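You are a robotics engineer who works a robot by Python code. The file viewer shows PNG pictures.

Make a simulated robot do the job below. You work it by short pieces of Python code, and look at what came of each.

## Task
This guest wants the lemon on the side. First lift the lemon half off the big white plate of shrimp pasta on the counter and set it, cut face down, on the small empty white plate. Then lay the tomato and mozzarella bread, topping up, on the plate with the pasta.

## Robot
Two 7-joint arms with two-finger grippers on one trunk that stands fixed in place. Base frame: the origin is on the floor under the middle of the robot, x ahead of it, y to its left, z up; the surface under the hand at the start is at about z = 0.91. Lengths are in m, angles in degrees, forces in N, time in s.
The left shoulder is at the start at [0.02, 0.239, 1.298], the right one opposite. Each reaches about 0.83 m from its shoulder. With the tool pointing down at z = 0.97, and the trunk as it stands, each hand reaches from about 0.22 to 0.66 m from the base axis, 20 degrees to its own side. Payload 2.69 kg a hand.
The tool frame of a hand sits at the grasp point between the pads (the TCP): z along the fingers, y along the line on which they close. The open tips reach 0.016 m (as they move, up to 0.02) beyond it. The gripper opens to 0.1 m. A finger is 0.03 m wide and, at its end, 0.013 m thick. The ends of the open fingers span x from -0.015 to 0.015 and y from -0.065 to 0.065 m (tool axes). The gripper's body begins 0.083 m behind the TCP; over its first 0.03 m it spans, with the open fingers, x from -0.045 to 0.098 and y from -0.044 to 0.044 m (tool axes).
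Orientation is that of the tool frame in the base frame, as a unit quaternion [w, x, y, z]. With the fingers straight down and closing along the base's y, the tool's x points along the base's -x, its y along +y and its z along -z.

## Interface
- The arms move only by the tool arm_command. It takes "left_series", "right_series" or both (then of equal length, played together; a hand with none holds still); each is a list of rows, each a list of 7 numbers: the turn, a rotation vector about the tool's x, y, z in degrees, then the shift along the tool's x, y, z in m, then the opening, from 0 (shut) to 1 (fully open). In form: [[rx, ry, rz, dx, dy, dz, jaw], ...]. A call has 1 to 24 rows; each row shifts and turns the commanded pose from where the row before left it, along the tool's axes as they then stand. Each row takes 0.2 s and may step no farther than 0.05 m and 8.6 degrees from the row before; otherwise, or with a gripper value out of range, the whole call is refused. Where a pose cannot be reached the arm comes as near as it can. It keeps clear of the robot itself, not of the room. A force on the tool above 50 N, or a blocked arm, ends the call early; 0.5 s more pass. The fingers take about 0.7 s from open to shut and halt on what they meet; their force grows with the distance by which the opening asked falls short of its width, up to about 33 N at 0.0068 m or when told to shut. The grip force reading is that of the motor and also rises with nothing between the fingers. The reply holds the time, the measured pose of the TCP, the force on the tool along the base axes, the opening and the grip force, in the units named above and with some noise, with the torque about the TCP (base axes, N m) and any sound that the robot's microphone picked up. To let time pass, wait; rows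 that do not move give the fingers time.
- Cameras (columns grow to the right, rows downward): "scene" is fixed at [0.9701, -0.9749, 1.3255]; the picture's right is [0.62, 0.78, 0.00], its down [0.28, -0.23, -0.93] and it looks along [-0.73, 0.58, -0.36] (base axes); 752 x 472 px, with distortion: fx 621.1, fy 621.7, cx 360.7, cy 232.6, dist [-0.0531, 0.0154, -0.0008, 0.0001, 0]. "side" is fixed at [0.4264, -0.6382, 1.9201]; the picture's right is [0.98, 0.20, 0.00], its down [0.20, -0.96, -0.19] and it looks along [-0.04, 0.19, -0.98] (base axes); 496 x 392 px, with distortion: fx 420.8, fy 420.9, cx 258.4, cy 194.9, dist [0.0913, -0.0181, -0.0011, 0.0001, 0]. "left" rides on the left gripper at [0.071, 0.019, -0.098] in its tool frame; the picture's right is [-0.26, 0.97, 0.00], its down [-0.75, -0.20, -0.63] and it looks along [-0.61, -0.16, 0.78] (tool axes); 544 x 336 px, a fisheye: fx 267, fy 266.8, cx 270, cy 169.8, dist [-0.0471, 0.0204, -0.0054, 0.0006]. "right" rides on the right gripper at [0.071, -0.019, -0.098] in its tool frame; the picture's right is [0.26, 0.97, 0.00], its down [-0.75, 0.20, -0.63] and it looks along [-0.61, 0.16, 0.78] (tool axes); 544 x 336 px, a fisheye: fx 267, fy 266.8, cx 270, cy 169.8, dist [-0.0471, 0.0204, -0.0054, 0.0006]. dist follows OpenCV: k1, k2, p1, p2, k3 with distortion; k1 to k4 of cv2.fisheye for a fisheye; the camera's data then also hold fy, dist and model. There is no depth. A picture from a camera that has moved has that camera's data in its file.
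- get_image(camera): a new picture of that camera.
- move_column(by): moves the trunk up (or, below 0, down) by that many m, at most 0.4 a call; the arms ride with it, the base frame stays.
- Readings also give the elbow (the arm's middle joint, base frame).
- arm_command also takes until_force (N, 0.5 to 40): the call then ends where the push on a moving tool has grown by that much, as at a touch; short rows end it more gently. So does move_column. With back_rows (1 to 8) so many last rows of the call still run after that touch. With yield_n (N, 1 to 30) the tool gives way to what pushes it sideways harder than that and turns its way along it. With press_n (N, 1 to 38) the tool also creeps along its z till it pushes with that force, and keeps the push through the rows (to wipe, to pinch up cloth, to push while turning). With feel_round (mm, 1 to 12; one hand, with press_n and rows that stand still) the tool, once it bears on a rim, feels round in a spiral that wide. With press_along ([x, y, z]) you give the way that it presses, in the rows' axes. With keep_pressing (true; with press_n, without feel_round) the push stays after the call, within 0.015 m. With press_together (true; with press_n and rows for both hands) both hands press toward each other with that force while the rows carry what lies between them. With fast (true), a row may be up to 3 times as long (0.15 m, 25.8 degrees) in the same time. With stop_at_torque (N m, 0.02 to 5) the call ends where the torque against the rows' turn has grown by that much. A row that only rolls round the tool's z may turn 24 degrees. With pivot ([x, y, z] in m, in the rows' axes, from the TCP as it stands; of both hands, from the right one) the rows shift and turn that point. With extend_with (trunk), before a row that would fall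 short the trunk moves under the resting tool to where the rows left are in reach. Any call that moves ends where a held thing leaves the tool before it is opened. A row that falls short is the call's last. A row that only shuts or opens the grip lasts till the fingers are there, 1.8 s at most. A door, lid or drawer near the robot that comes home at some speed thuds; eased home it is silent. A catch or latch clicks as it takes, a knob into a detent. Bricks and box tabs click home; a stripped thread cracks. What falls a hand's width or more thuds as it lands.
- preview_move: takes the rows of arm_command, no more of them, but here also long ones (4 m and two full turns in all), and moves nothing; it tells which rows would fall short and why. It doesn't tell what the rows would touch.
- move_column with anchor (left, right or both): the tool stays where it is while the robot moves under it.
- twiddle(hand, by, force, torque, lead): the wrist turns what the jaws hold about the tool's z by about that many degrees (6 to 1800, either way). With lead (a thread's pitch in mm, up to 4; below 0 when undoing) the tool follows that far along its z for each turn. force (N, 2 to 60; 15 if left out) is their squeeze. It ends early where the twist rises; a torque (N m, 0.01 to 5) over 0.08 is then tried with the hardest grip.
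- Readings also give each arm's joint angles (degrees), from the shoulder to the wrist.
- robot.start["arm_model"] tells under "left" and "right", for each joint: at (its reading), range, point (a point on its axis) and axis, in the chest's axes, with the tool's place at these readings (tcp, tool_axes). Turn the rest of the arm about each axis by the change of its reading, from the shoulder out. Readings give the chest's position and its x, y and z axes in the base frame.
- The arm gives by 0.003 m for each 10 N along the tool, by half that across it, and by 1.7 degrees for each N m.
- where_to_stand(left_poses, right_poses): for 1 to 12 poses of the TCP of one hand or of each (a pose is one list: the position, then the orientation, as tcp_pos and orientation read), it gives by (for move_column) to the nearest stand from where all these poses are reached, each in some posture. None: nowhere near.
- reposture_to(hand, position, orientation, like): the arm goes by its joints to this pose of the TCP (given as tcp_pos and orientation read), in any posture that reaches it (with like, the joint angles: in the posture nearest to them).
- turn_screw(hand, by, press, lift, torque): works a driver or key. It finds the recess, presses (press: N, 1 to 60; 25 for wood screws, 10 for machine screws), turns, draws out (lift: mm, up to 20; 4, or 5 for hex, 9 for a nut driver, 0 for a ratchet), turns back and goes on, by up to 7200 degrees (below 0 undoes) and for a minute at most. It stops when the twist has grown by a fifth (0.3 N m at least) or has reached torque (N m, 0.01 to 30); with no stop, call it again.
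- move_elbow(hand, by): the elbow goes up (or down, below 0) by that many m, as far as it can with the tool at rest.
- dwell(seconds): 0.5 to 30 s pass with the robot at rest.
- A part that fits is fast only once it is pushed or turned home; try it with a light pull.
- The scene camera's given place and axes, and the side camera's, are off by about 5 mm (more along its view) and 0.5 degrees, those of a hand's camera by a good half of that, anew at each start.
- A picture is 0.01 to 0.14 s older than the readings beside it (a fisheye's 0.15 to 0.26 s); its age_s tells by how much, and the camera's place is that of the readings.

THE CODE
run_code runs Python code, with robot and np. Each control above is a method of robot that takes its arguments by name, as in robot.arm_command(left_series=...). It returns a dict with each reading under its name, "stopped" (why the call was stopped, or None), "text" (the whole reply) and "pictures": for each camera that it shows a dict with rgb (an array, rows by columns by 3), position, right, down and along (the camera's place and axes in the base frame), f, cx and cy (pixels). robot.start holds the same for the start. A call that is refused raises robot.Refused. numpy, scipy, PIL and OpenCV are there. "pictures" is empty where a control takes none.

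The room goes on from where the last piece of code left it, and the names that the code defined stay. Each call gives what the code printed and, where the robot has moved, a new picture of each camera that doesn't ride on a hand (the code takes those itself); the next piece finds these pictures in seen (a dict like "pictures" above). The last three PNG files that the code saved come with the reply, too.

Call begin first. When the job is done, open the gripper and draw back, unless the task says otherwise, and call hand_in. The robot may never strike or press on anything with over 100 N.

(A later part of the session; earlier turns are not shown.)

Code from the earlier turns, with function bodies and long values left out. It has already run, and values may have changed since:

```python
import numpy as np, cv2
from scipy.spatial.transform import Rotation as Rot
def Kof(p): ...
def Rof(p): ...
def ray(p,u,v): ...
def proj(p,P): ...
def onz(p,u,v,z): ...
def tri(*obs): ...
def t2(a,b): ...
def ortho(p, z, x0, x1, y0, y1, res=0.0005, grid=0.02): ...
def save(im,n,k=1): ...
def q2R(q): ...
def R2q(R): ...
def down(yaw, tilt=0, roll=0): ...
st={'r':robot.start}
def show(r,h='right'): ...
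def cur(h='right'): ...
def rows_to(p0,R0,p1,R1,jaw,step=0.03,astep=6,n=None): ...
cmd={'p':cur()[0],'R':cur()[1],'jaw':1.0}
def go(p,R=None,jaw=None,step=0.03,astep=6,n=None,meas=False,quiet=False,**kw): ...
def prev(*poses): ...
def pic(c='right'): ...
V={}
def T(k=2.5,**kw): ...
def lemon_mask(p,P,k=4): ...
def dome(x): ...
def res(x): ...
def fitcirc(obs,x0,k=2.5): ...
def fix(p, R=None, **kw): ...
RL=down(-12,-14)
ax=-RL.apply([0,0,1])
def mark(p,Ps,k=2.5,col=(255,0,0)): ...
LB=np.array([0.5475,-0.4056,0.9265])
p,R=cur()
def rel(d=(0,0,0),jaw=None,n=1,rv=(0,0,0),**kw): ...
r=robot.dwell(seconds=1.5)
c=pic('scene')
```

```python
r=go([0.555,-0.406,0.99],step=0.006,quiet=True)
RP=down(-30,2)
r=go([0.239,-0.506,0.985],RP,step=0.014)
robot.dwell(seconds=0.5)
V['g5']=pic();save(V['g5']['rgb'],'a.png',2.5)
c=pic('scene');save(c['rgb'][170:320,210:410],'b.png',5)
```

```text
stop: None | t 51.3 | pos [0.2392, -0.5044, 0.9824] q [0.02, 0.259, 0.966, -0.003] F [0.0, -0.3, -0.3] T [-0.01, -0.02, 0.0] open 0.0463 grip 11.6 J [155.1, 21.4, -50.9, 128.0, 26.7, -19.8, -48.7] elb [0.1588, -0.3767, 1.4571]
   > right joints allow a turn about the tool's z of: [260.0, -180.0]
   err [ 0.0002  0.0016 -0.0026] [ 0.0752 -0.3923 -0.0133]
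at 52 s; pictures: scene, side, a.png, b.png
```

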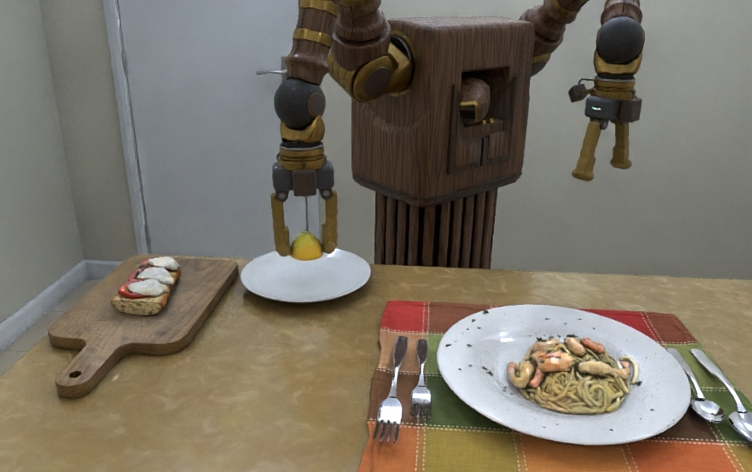

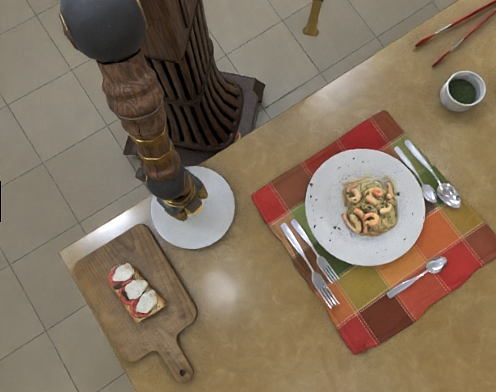

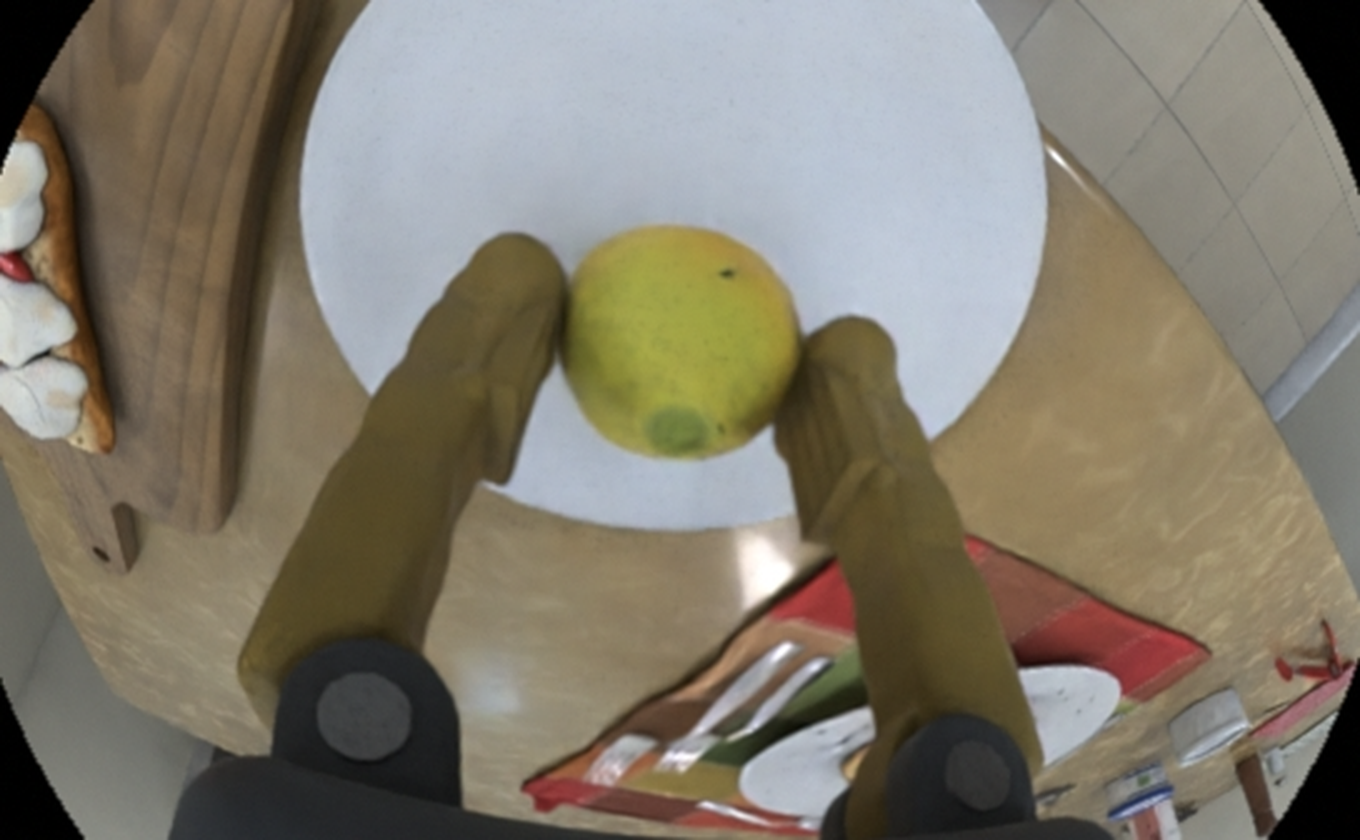

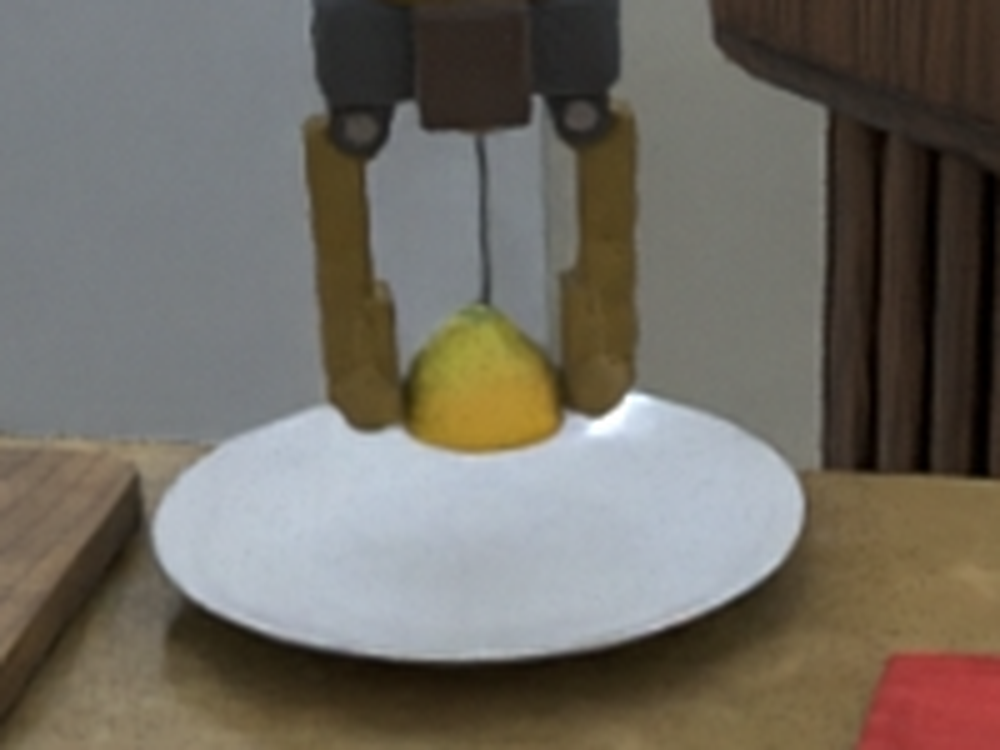

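```python
go([0.239,-0.507,0.958],step=0.006,quiet=True)
r=go([0.239,-0.507,0.928],step=0.002,until_force=2.5)
r=robot.dwell(seconds=0.5);st['r']=r;show(r)
V['g6']=pic();save(V['g6']['rgb'],'a.png',2.5)
c=pic('scene');save(c['rgb'][170:320,210:410],'b.png',5)
```

```text
stop: stopped in row 10 (right hand): the force on the tool changed by as much as was asked; the commanded pose now lies on the row's line, as far along as the tool got | t 55.7 | pos [0.2388, -0.504, 0.9374] q [0.02, 0.259, 0.966, -0.002] F [-2.1, -0.6, 3.4] T [0.02, -0.02, -0.05] open 0.0463 grip 11.1 J [151.4, 29.2, -46.9, 127.2, 26.8, -11.7, -49.4] elb [0.168, -0.4151, 1.4306]
   > right joints allow a turn about the tool's z of: [260.0, -210.0]
   > stopped in row 10 (right hand): the force on the tool changed by as much as was asked; the commanded pose now lies on the row's line, as far along as the tool got
   err [-0.0002  0.003   0.0094] [ 0.1859 -0.4219 -0.0113]
stop: None | t 56.2 | pos [0.2387, -0.5041, 0.9374] q [0.02, 0.259, 0.966, -0.002] F [-0.4, 0.6, 3.6] T [0.01, -0.01, -0.05] open 0.0463 grip 11.0 J [151.5, 29.2, -47.0, 127.2, 26.7, -11.7, -49.4] elb [0.168, -0.4151, 1.4306]
at 56 s; pictures: scene, side, a.png, b.png
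```

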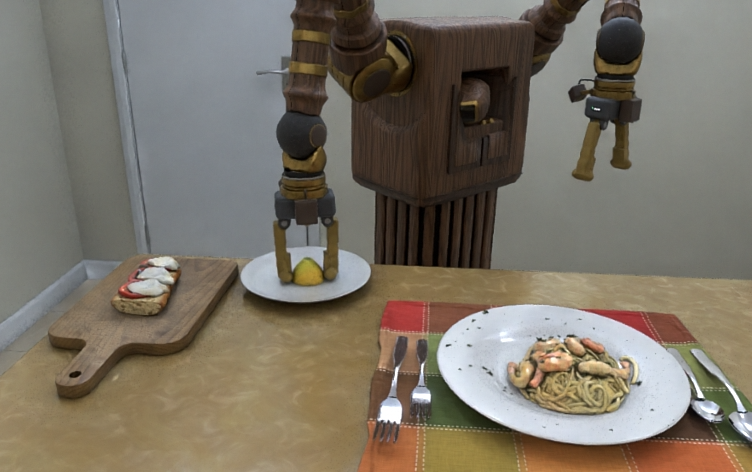

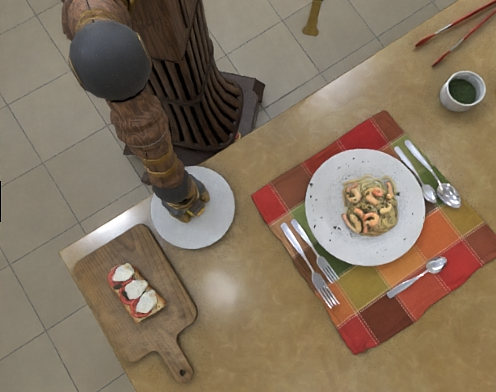

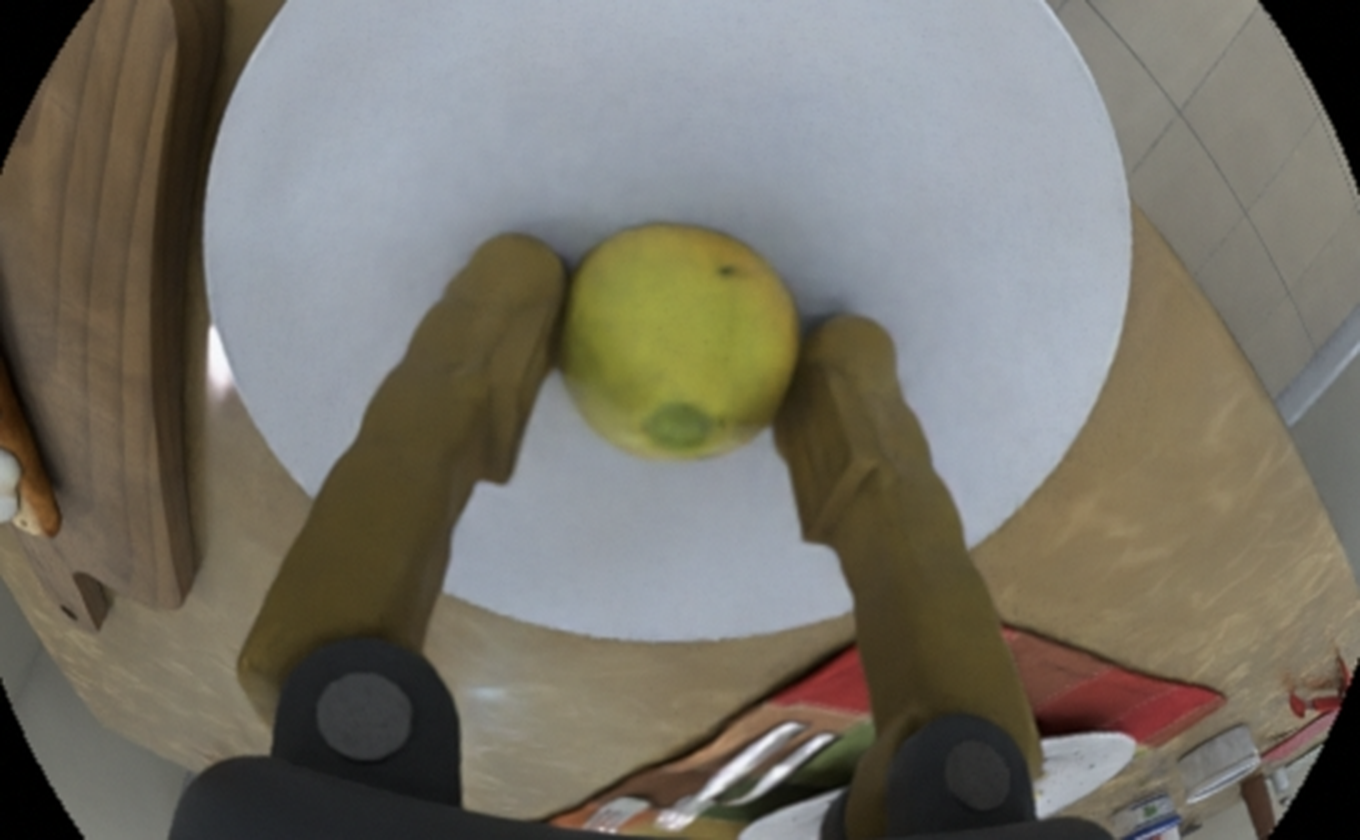

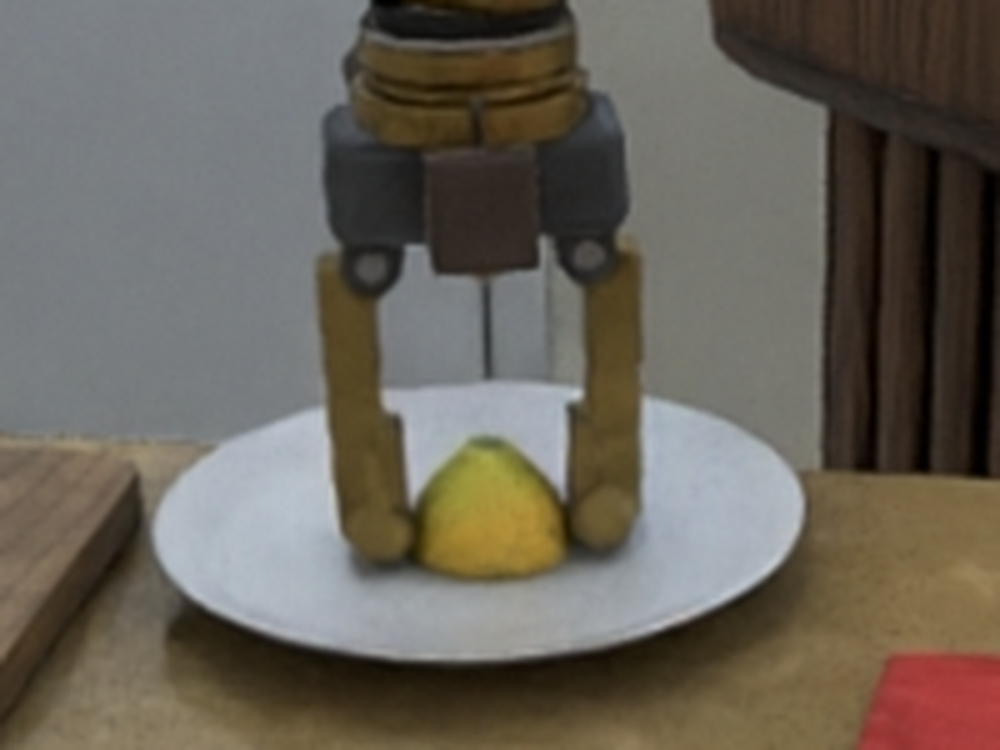

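```python
rel(jaw=0.52,n=2,quiet=True)
rel((0,0,-0.002),jaw=0.66,n=3)
go([0.239,-0.506,1.03],step=0.015,quiet=True)
c=pic('scene');save(c['rgb'][170:320,210:410],'c.png',4)
go([0.20,-0.665,1.03],down(-120),jaw=1.0);robot.dwell(seconds=0.5);V['b3']=pic()
go([0.13,-0.73,1.03],down(20));robot.dwell(seconds=0.5);V['b4']=pic()
save(V['b3']['rgb'],'a.png',2.5);save(V['b4']['rgb'],'b.png',2.5)
```

```text
stop: None | t 58.0 | pos [0.2386, -0.5051, 0.9386] q [0.02, 0.257, 0.966, -0.001] F [-0.2, 0.5, 0.3] T [0.02, -0.01, 0.01] open 0.0665 grip 0.1 J [151.8, 29.1, -47.3, 127.1, 26.5, -12.0, -49.5] elb [0.1653, -0.4155, 1.429]
   > right joints allow a turn about the tool's z of: [260.0, -200.0]
   err [-0.0001 -0.0011 -0.0008] [ 0.1061 -0.0292  0.2237]
stop: None | t 64.5 | pos [0.1999, -0.666, 1.0302] q [0.001, 0.866, 0.5, -0.001] F [-0.1, 0.2, -0.1] T [0.0, -0.01, -0.04] open 0.0999 grip 0.1 J [135.6, 26.9, -74.8, 96.9, 47.1, -55.4, 15.8] elb [0.2196, -0.4127, 1.3928]
   > right joints allow a turn about the tool's z of: [170.0, -230.0]
   err [-0.0001 -0.001   0.0002] [-0.1565  0.0419  0.0015]
stop: None | t 70.3 | pos [0.1296, -0.7316, 1.0307] q [0.001, -0.174, 0.985, -0.002] F [0.2, 0.5, -0.2] T [0.03, 0.0, -0.01] open 0.0999 grip 0.1 J [157.6, 42.7, -78.1, 83.9, 19.6, -51.8, -113.3] elb [0.1081, -0.4781, 1.3993]
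   > right joints allow a turn about the tool's z of: [310.0, -70.0]
   err [-0.0004 -0.0016  0.0007] [-0.2058 -0.1526  0.0359]
at 71 s; pictures: scene, side, c.png, a.png, b.png
```

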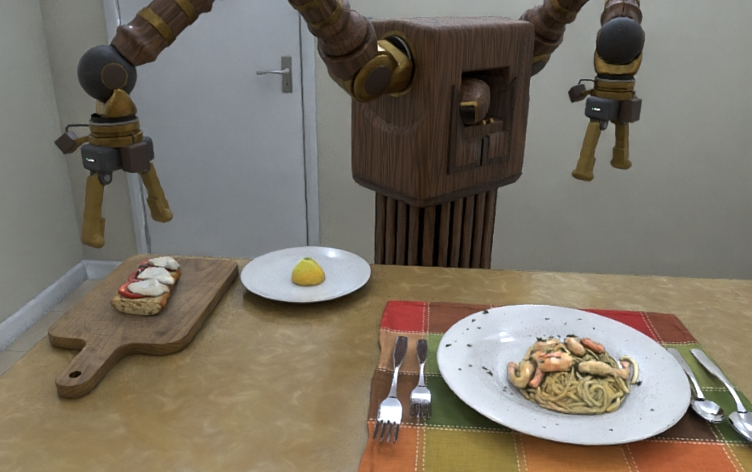

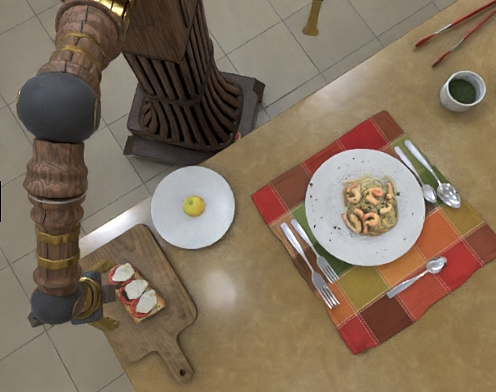

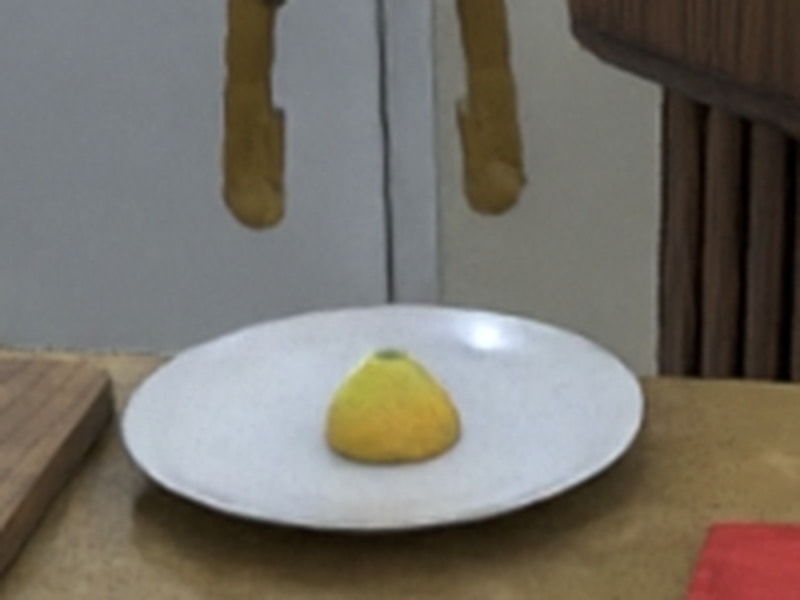

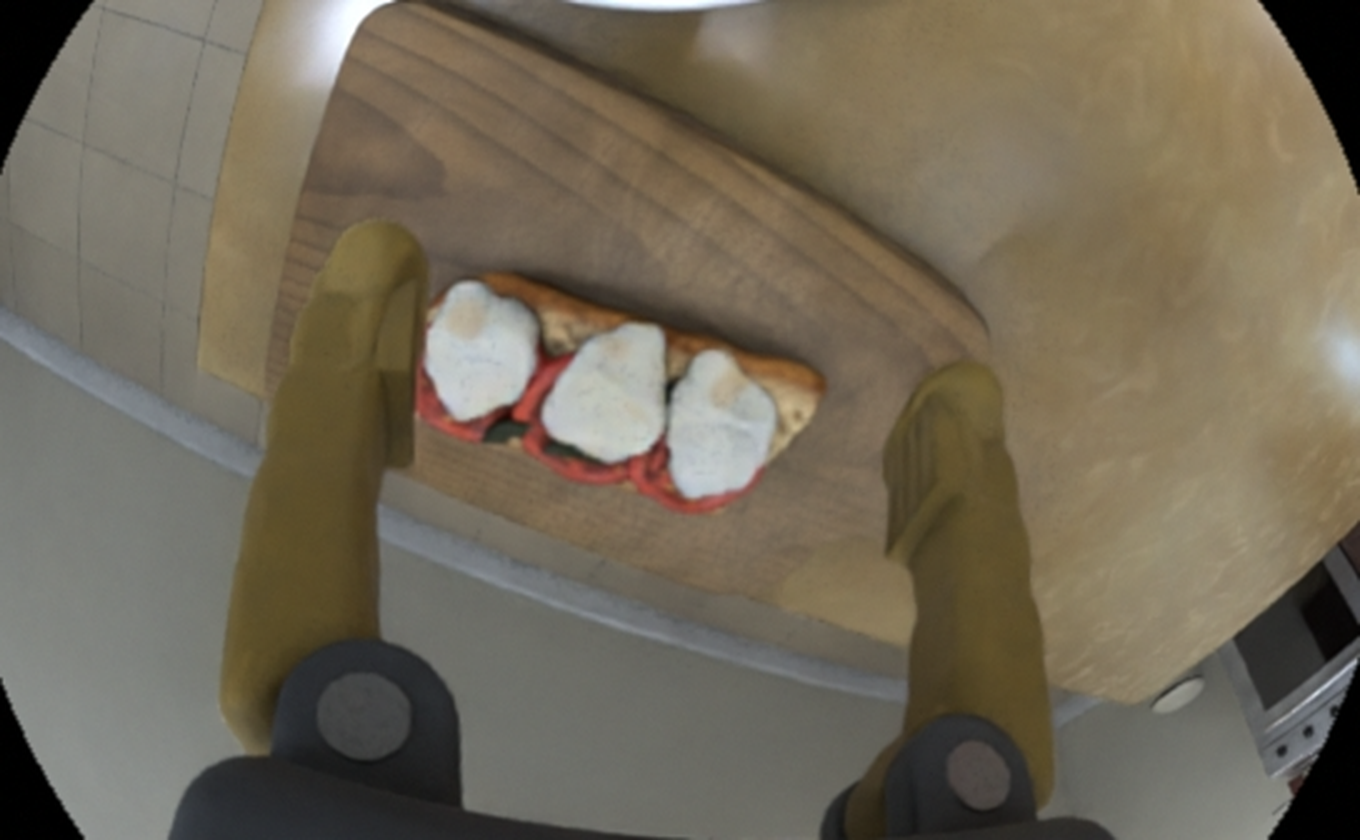

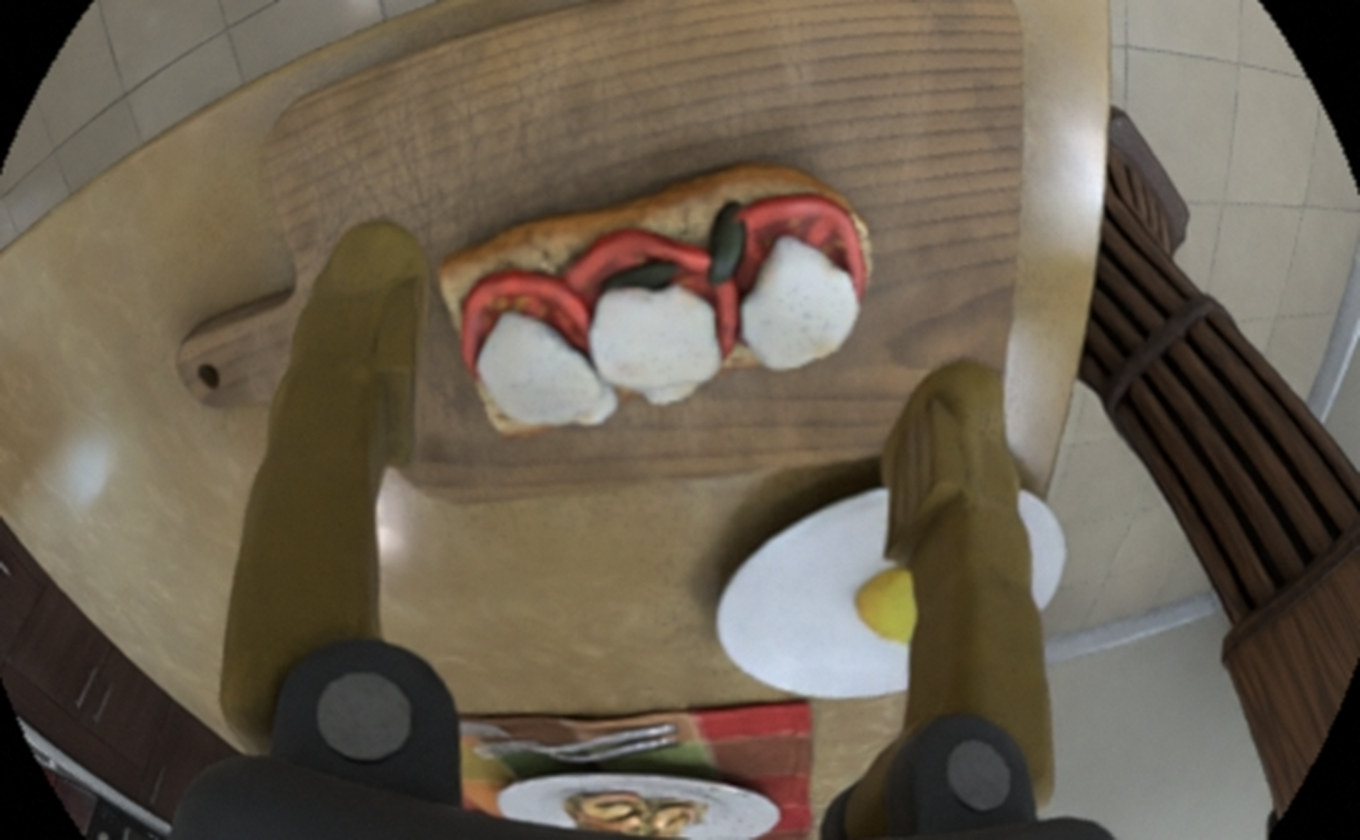

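```python
for k,(X,e) in {
'hole':T(b1=(535,645),b2=(550,571),b4=(208,376)),
'cornerR':T(b2=(728,377),b3=(820,390),b4=(503,432),b1=(672,521)),
'cornerL':T(b2=(525,330),b4=(443,272),b1=(503,488)),
'leaf':T(b1=(544,306),b2=(598,68),b3=(505,431),b4=(727,243)),
'spot1':T(b1=(690,250),b3=(468,318),p1=(163,207)),
'spot3':T(b2=(733,292),b3=(725,388),p1=(215,378)),
'cheese1 tip':T(b1=(548,260),b3=(460,420),b4=(787,238)),
}.items():print(k,X,e)
z=0.94
ims=[ortho(V[n],z,0.06,0.26,-0.81,-0.63,0.0004) for n in('b1','b2','b3','b4')]
save(np.vstack([np.hstack(ims[:2]),np.hstack(ims[2:])]),'a.png',1.3)
V['sd2']=seen['side']
ims=[ortho(V[n],0.921,0.48,0.70,-0.58,-0.27,0.0004) for n in('g2','l3','l4')]
save(np.hstack(ims),'b.png')
```

```text
hole [ 0.2998 -0.8671  0.9311] [0.0003, 0.0002, 0.0002]
cornerR [ 0.2331 -0.7377  0.9452] [0.0005, 0.0017, 0.0006, 0.0015]
cornerL [ 0.1815 -0.7833  0.9506] [0.0002, 0.0, 0.0002]
leaf [ 0.1248 -0.7181  0.9556] [0.0017, 0.0003, 0.0011, 0.0009]
spot1 [ 0.1316 -0.6732  0.9547] [0.0009, 0.0009, 0.0002]
spot3 [ 0.2016 -0.7204  0.9538] [0.0003, 0.0004, 0.0004]
cheese1 tip [ 0.1124 -0.707   0.9588] [0.0017, 0.0012, 0.0012]
at 71 s; pictures: a.png, b.png
```

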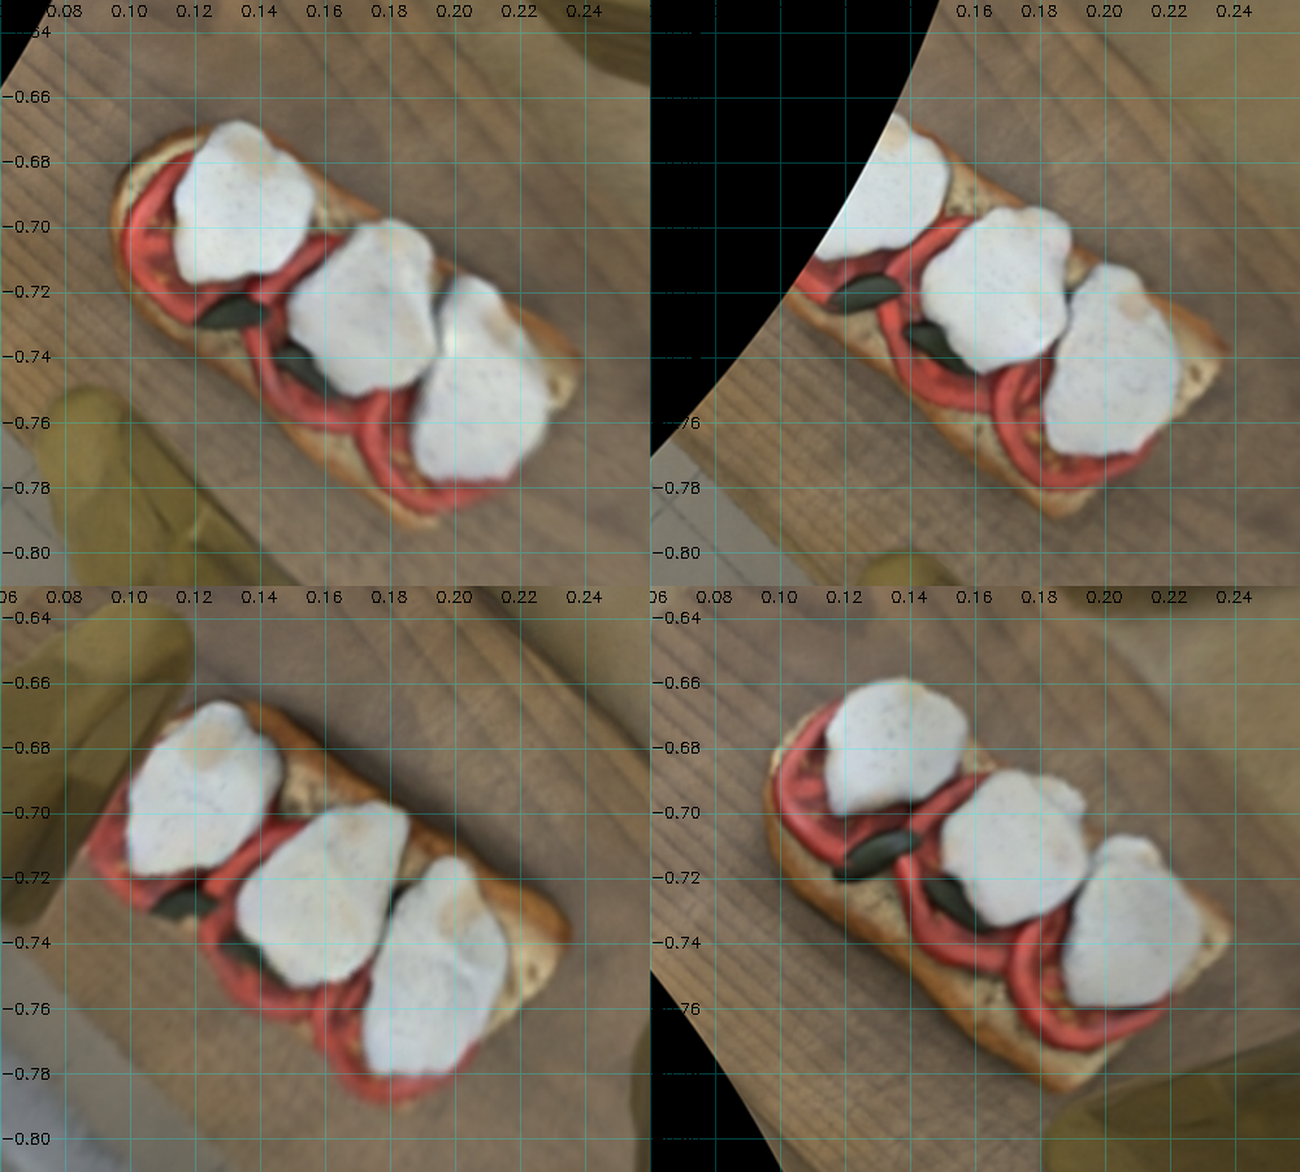

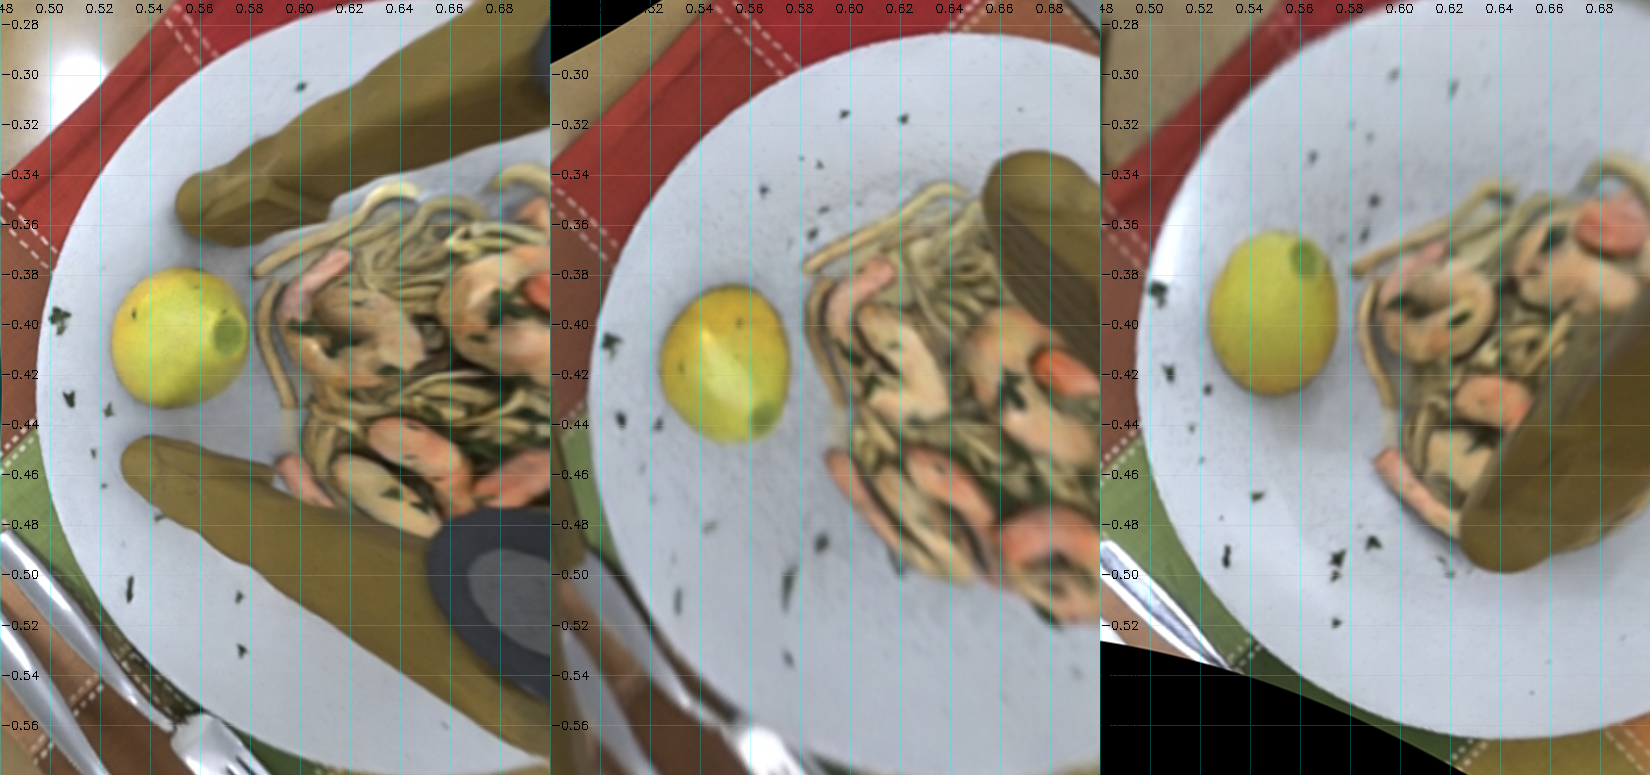

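```python
from scipy.ndimage import uniform_filter, gaussian_filter
x0,x1,y0,y1,rs=0.56,0.68,-0.51,-0.35,0.0005
names=['l2','l3','l4','g1','g2','l1']
zs=np.arange(0.910,0.962,0.001);cost=[]
def ncc(a,b,w=13):
    ma,mb=uniform_filter(a,(w,w,0)),uniform_filter(b,(w,w,0))
    c=(uniform_filter(a*b,(w,w,0))-ma*mb).sum(2);va=(uniform_filter(a*a,(w,w,0))-ma*ma).sum(2);vb=(uniform_filter(b*b,(w,w,0))-mb*mb).sum(2)
    return c/np.sqrt(va*vb+100)
pairs=[('l2','l3'),('l2','l4'),('g1','l3'),('g1','l4'),('l3','l4'),('g2','l3'),('g2','l4'),('g1','l1'),('l2','l1')]
for z in zs:
    I={n:ortho(V[n],z,x0,x1,y0,y1,rs,0).astype(float) for n in names}
    c=np.sort(np.stack([ncc(I[a],I[b]) for a,b in pairs]),0)[-6:].mean(0);cost.append(gaussian_filter(c,1.5))
cost=np.array(cost);Z=zs[cost.argmax(0)];Cf=cost.max(0)
print('     '+' '.join('%5.3f'%x for x in np.arange(0.58,0.641,0.005)))
for y in np.arange(-0.37,-0.495,-0.005):
    print('%.3f'%y,' '.join(('%5d'%round(Z[int((y1-y)/rs),int((x-x0)/rs)]*1000)) if Cf[int((y1-y)/rs),int((x-x0)/rs)]>0.5 else '    .' for x in np.arange(0.58,0.641,0.005)))
col=cv2.applyColorMap(np.clip((Z-0.91)/0.045*255,0,255).astype(np.uint8),cv2.COLORMAP_JET)[...,::-1].copy();col[Cf<0.5]=0
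save(np.hstack([col,ortho(V['g1'],0.928,x0,x1,y0,y1,rs)]),'a.png',3)
RB=down(-36)
for roll in(0,9,-9):
    Rp=down(-83,0,roll);print(roll,Rp.apply([0,0,1]))
    prev(([0.158,-0.723,1.0],RB),([0.158,-0.723,0.955],RB),([0.158,-0.723,1.02],RB),([0.55,-0.434,1.01],Rp),([0.548,-0.434,0.95],Rp))
```

```text
0.580 0.585 0.590 0.595 0.600 0.605 0.610 0.615 0.620 0.625 0.630 0.635 0.640
-0.370   958   919   920   921   921   921     .   931     .   921   935   919   916
-0.375   919   921   921   920   920   927   927   927   938   936   920   920   922
-0.380   919     .   921   920   928   928   928   927     .     .   919   920   917
-0.385   922   920   921   923   928   926   961   959   948   932   956   949   943
-0.390   923   920   919   929   924   935   939   939   922   958   951   943   953
-0.395   923   923   915   930   934   932   941   943   940   955   948   955   936
-0.400   923   924   914   934   936   934   942   947   944   941   957   942   938
-0.405   922   915   935   936   945   940   942   951   947   943   948   960   960
-0.410   922   917   920   940   941   941   943   954   948   943   949   957   920
-0.415   928   918   923   928   940   948   948   947   945   942   951   952   960
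-0.420   912   922   914   921   938   941   948     .   944   913   950   951   958
-0.425   944   931   919   920   921   920   921   938   942   949   951   958   957
-0.430   936   931   921   918   920   918   923   921   942   943   945   927   956
-0.435   943   931   923   920   920   914   934   946   946   946   944   956   956
-0.440   942   935   925   924   919   934   934   938   947   948   948   946   951
-0.445     .   927   922   921   918   930   933   941   947   945   950   948   954
-0.450     .   924   919   921   923   928   931   940   941   942   941   947   961
-0.455     .   925   919   921   923   933   929   939   938   940   941   940   957
-0.460     .     .   918   922   925   922   930   940   941   940   940   942   960
-0.465     .   930   924   920   921   926   930   932   940   942   942   942   954
-0.470   940     .   928   920   924   921   926   934   933   940   942   939   940
-0.475     .     .   935   922   921   943   931   930   932   939   954   939   949
-0.480     .     .     .   924   923   923   910   913   929   932   935   938   935
-0.485     .   922   920   917     .   919     .   910   913     .     .     .     .
-0.490   933     .     .     .     .     .     .     .     .     .     .     .     .
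0 [ 0.  0. -1.]
11 every row is in reach
9 [-0.1553 -0.0191 -0.9877]
11 every row is in reach
-9 [ 0.1553  0.0191 -0.9877]
11 every row is in reach
at 71 s; pictures: scene, side, a.png
```

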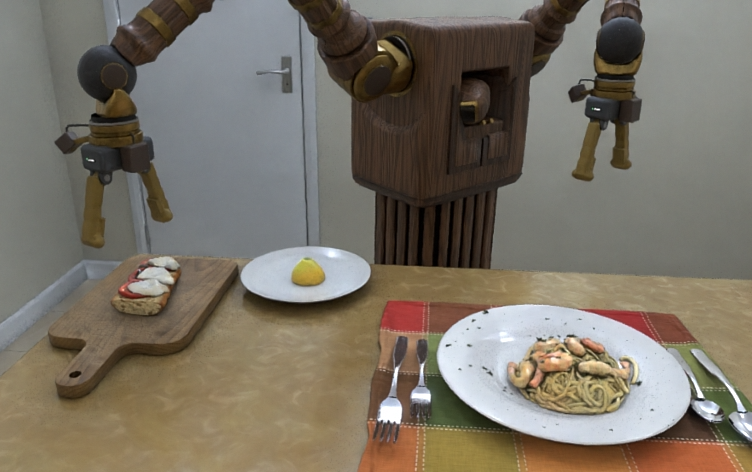

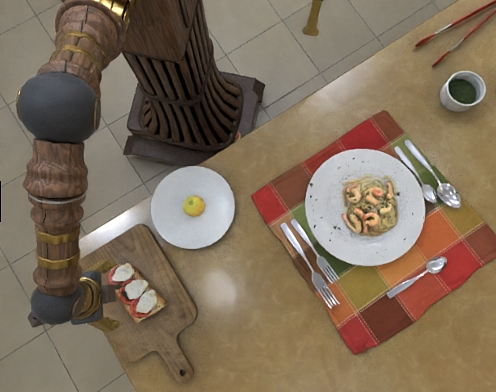

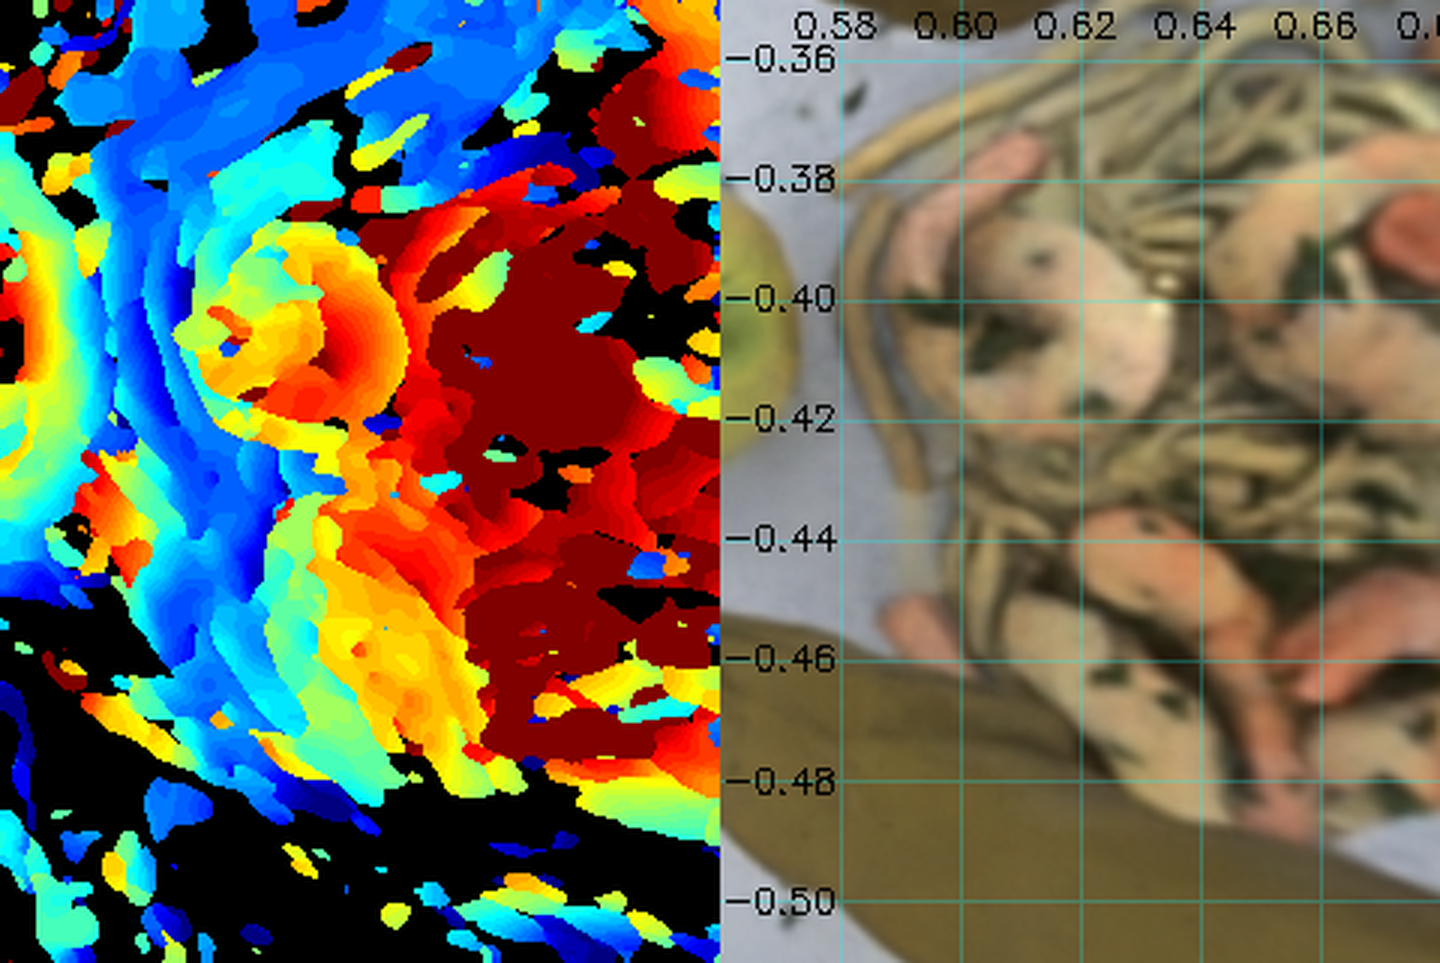

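```python
uB=np.array([0.809,-0.588,0]);nB=np.array([0.588,0.809,0])
BC=0.557*uB-0.492*nB;print(BC)
go(BC+[0,0,1.03],RB,quiet=True)
go(BC+[0,0,0.99],RB,step=0.01)
robot.dwell(seconds=0.5);V['b5']=pic()
p,R=cur()
ps=[[p[0],p[1],0.946]+R.apply([a,b,0]) for a in(-0.015,0,0.015) for b in(-0.05,-0.033,0,0.033,0.05)]
save(mark(V['b5'],ps,col=(0,0,255)),'a.png')
```

```text
[ 0.1613 -0.7255  0.    ]
stop: None | t 74.8 | pos [0.1623, -0.7264, 0.9905] q [-0.002, 0.308, 0.951, 0.0] F [0.2, -0.3, 0.1] T [0.05, 0.01, -0.02] open 0.0999 grip 0.2 J [139.0, 42.4, -73.2, 83.3, 38.2, -52.8, -65.4] elb [0.1696, -0.4769, 1.361]
   > right joints allow a turn about the tool's z of: [250.0, -140.0]
   err [ 0.001  -0.0009  0.0005] [0.0708 0.218  0.1089]
at 75 s; pictures: scene, side, a.png
```

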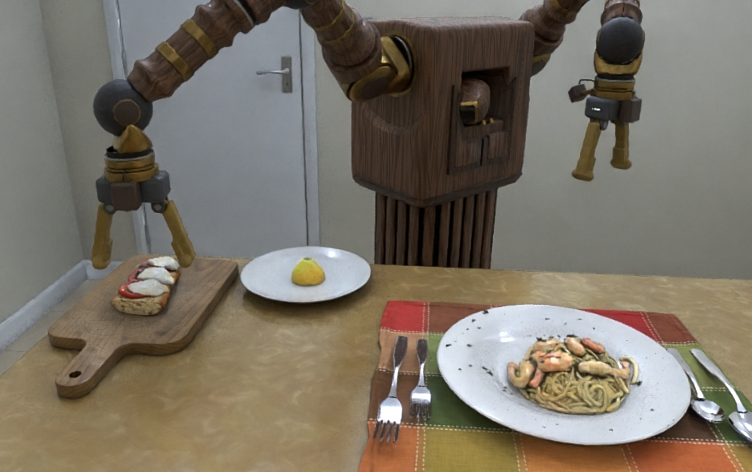

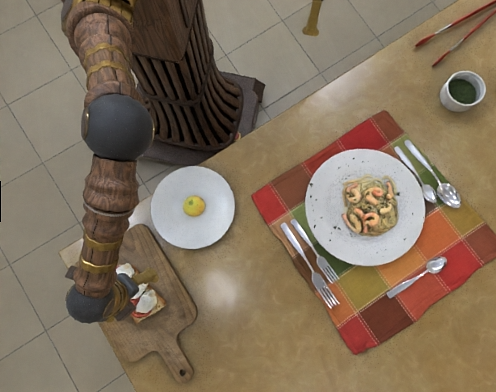

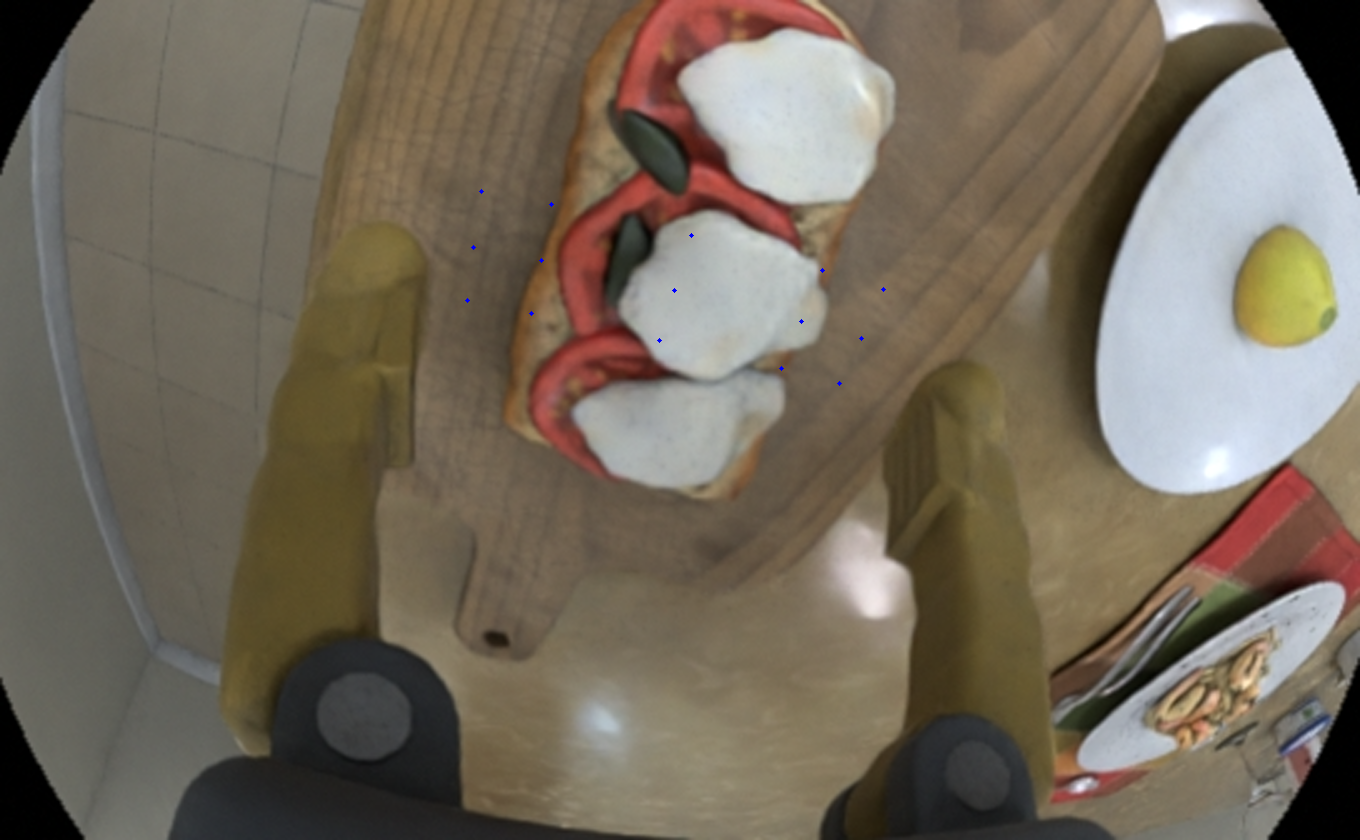

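```python
RB=down(-37.5)
BC2=BC+[-0.0005,0.0012,0]
go(BC2+[0,0,0.962],RB,jaw=0.92,step=0.007)
r=go(BC2+[0,0,0.940],RB,step=0.002,until_force=2.5)
zt=cur()[0][2];print('touch',zt)
go(np.r_[cmd['p'][:2],zt+0.0055],n=2)
robot.dwell(seconds=0.5);V['b6']=pic();save(V['b6']['rgb'],'a.png',2.5)
c=pic('scene');save(c['rgb'][200:350,50:250],'b.png',5)
```

```text
stop: None | t 76.8 | pos [0.1613, -0.7263, 0.9604] q [-0.001, 0.322, 0.947, 0.001] F [-0.8, -0.1, 0.1] T [-0.04, -0.03, 0.03] open 0.0919 grip 0.0 J [137.0, 45.0, -70.0, 83.3, 39.0, -49.4, -64.3] elb [0.1691, -0.4861, 1.3483]
   > right joints allow a turn about the tool's z of: [250.0, -140.0]
   err [ 0.0005 -0.002  -0.0016] [ 0.1453  0.0717 -0.0582]
stop: stopped in row 11 (right hand): the force on the tool changed by as much as was asked; the commanded pose now lies on the row's line, as far along as the tool got | t 79.5 | pos [0.1613, -0.7245, 0.9456] q [0.0, 0.322, 0.947, 0.001] F [-0.7, -0.2, 2.8] T [0.05, -0.01, 0.02] open 0.0919 grip 0.2 J [135.9, 46.6, -68.0, 83.0, 39.1, -47.5, -64.3] elb [0.1699, -0.4905, 1.3375]
   > right joints allow a turn about the tool's z of: [250.0, -140.0]
   > stopped in row 11 (right hand): the force on the tool changed by as much as was asked; the commanded pose now lies on the row's line, as far along as the tool got
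   err [ 0.0005 -0.0002  0.0056] [ 0.1085 -0.0368 -0.0582]
touch 0.9456
stop: None | t 80.3 | pos [0.1608, -0.7258, 0.9507] q [0.0, 0.322, 0.947, 0.001] F [0.5, -0.1, -0.1] T [0.02, 0.01, 0.05] open 0.0919 grip 0.1 J [136.3, 46.0, -68.6, 83.1, 38.9, -48.0, -64.2] elb [0.1685, -0.4923, 1.3396]
   > right joints allow a turn about the tool's z of: [250.0, -140.0]
   err [-0.0005 -0.0013 -0.0004] [0. 0. 0.]
at 81 s; pictures: scene, side, a.png, b.png
```

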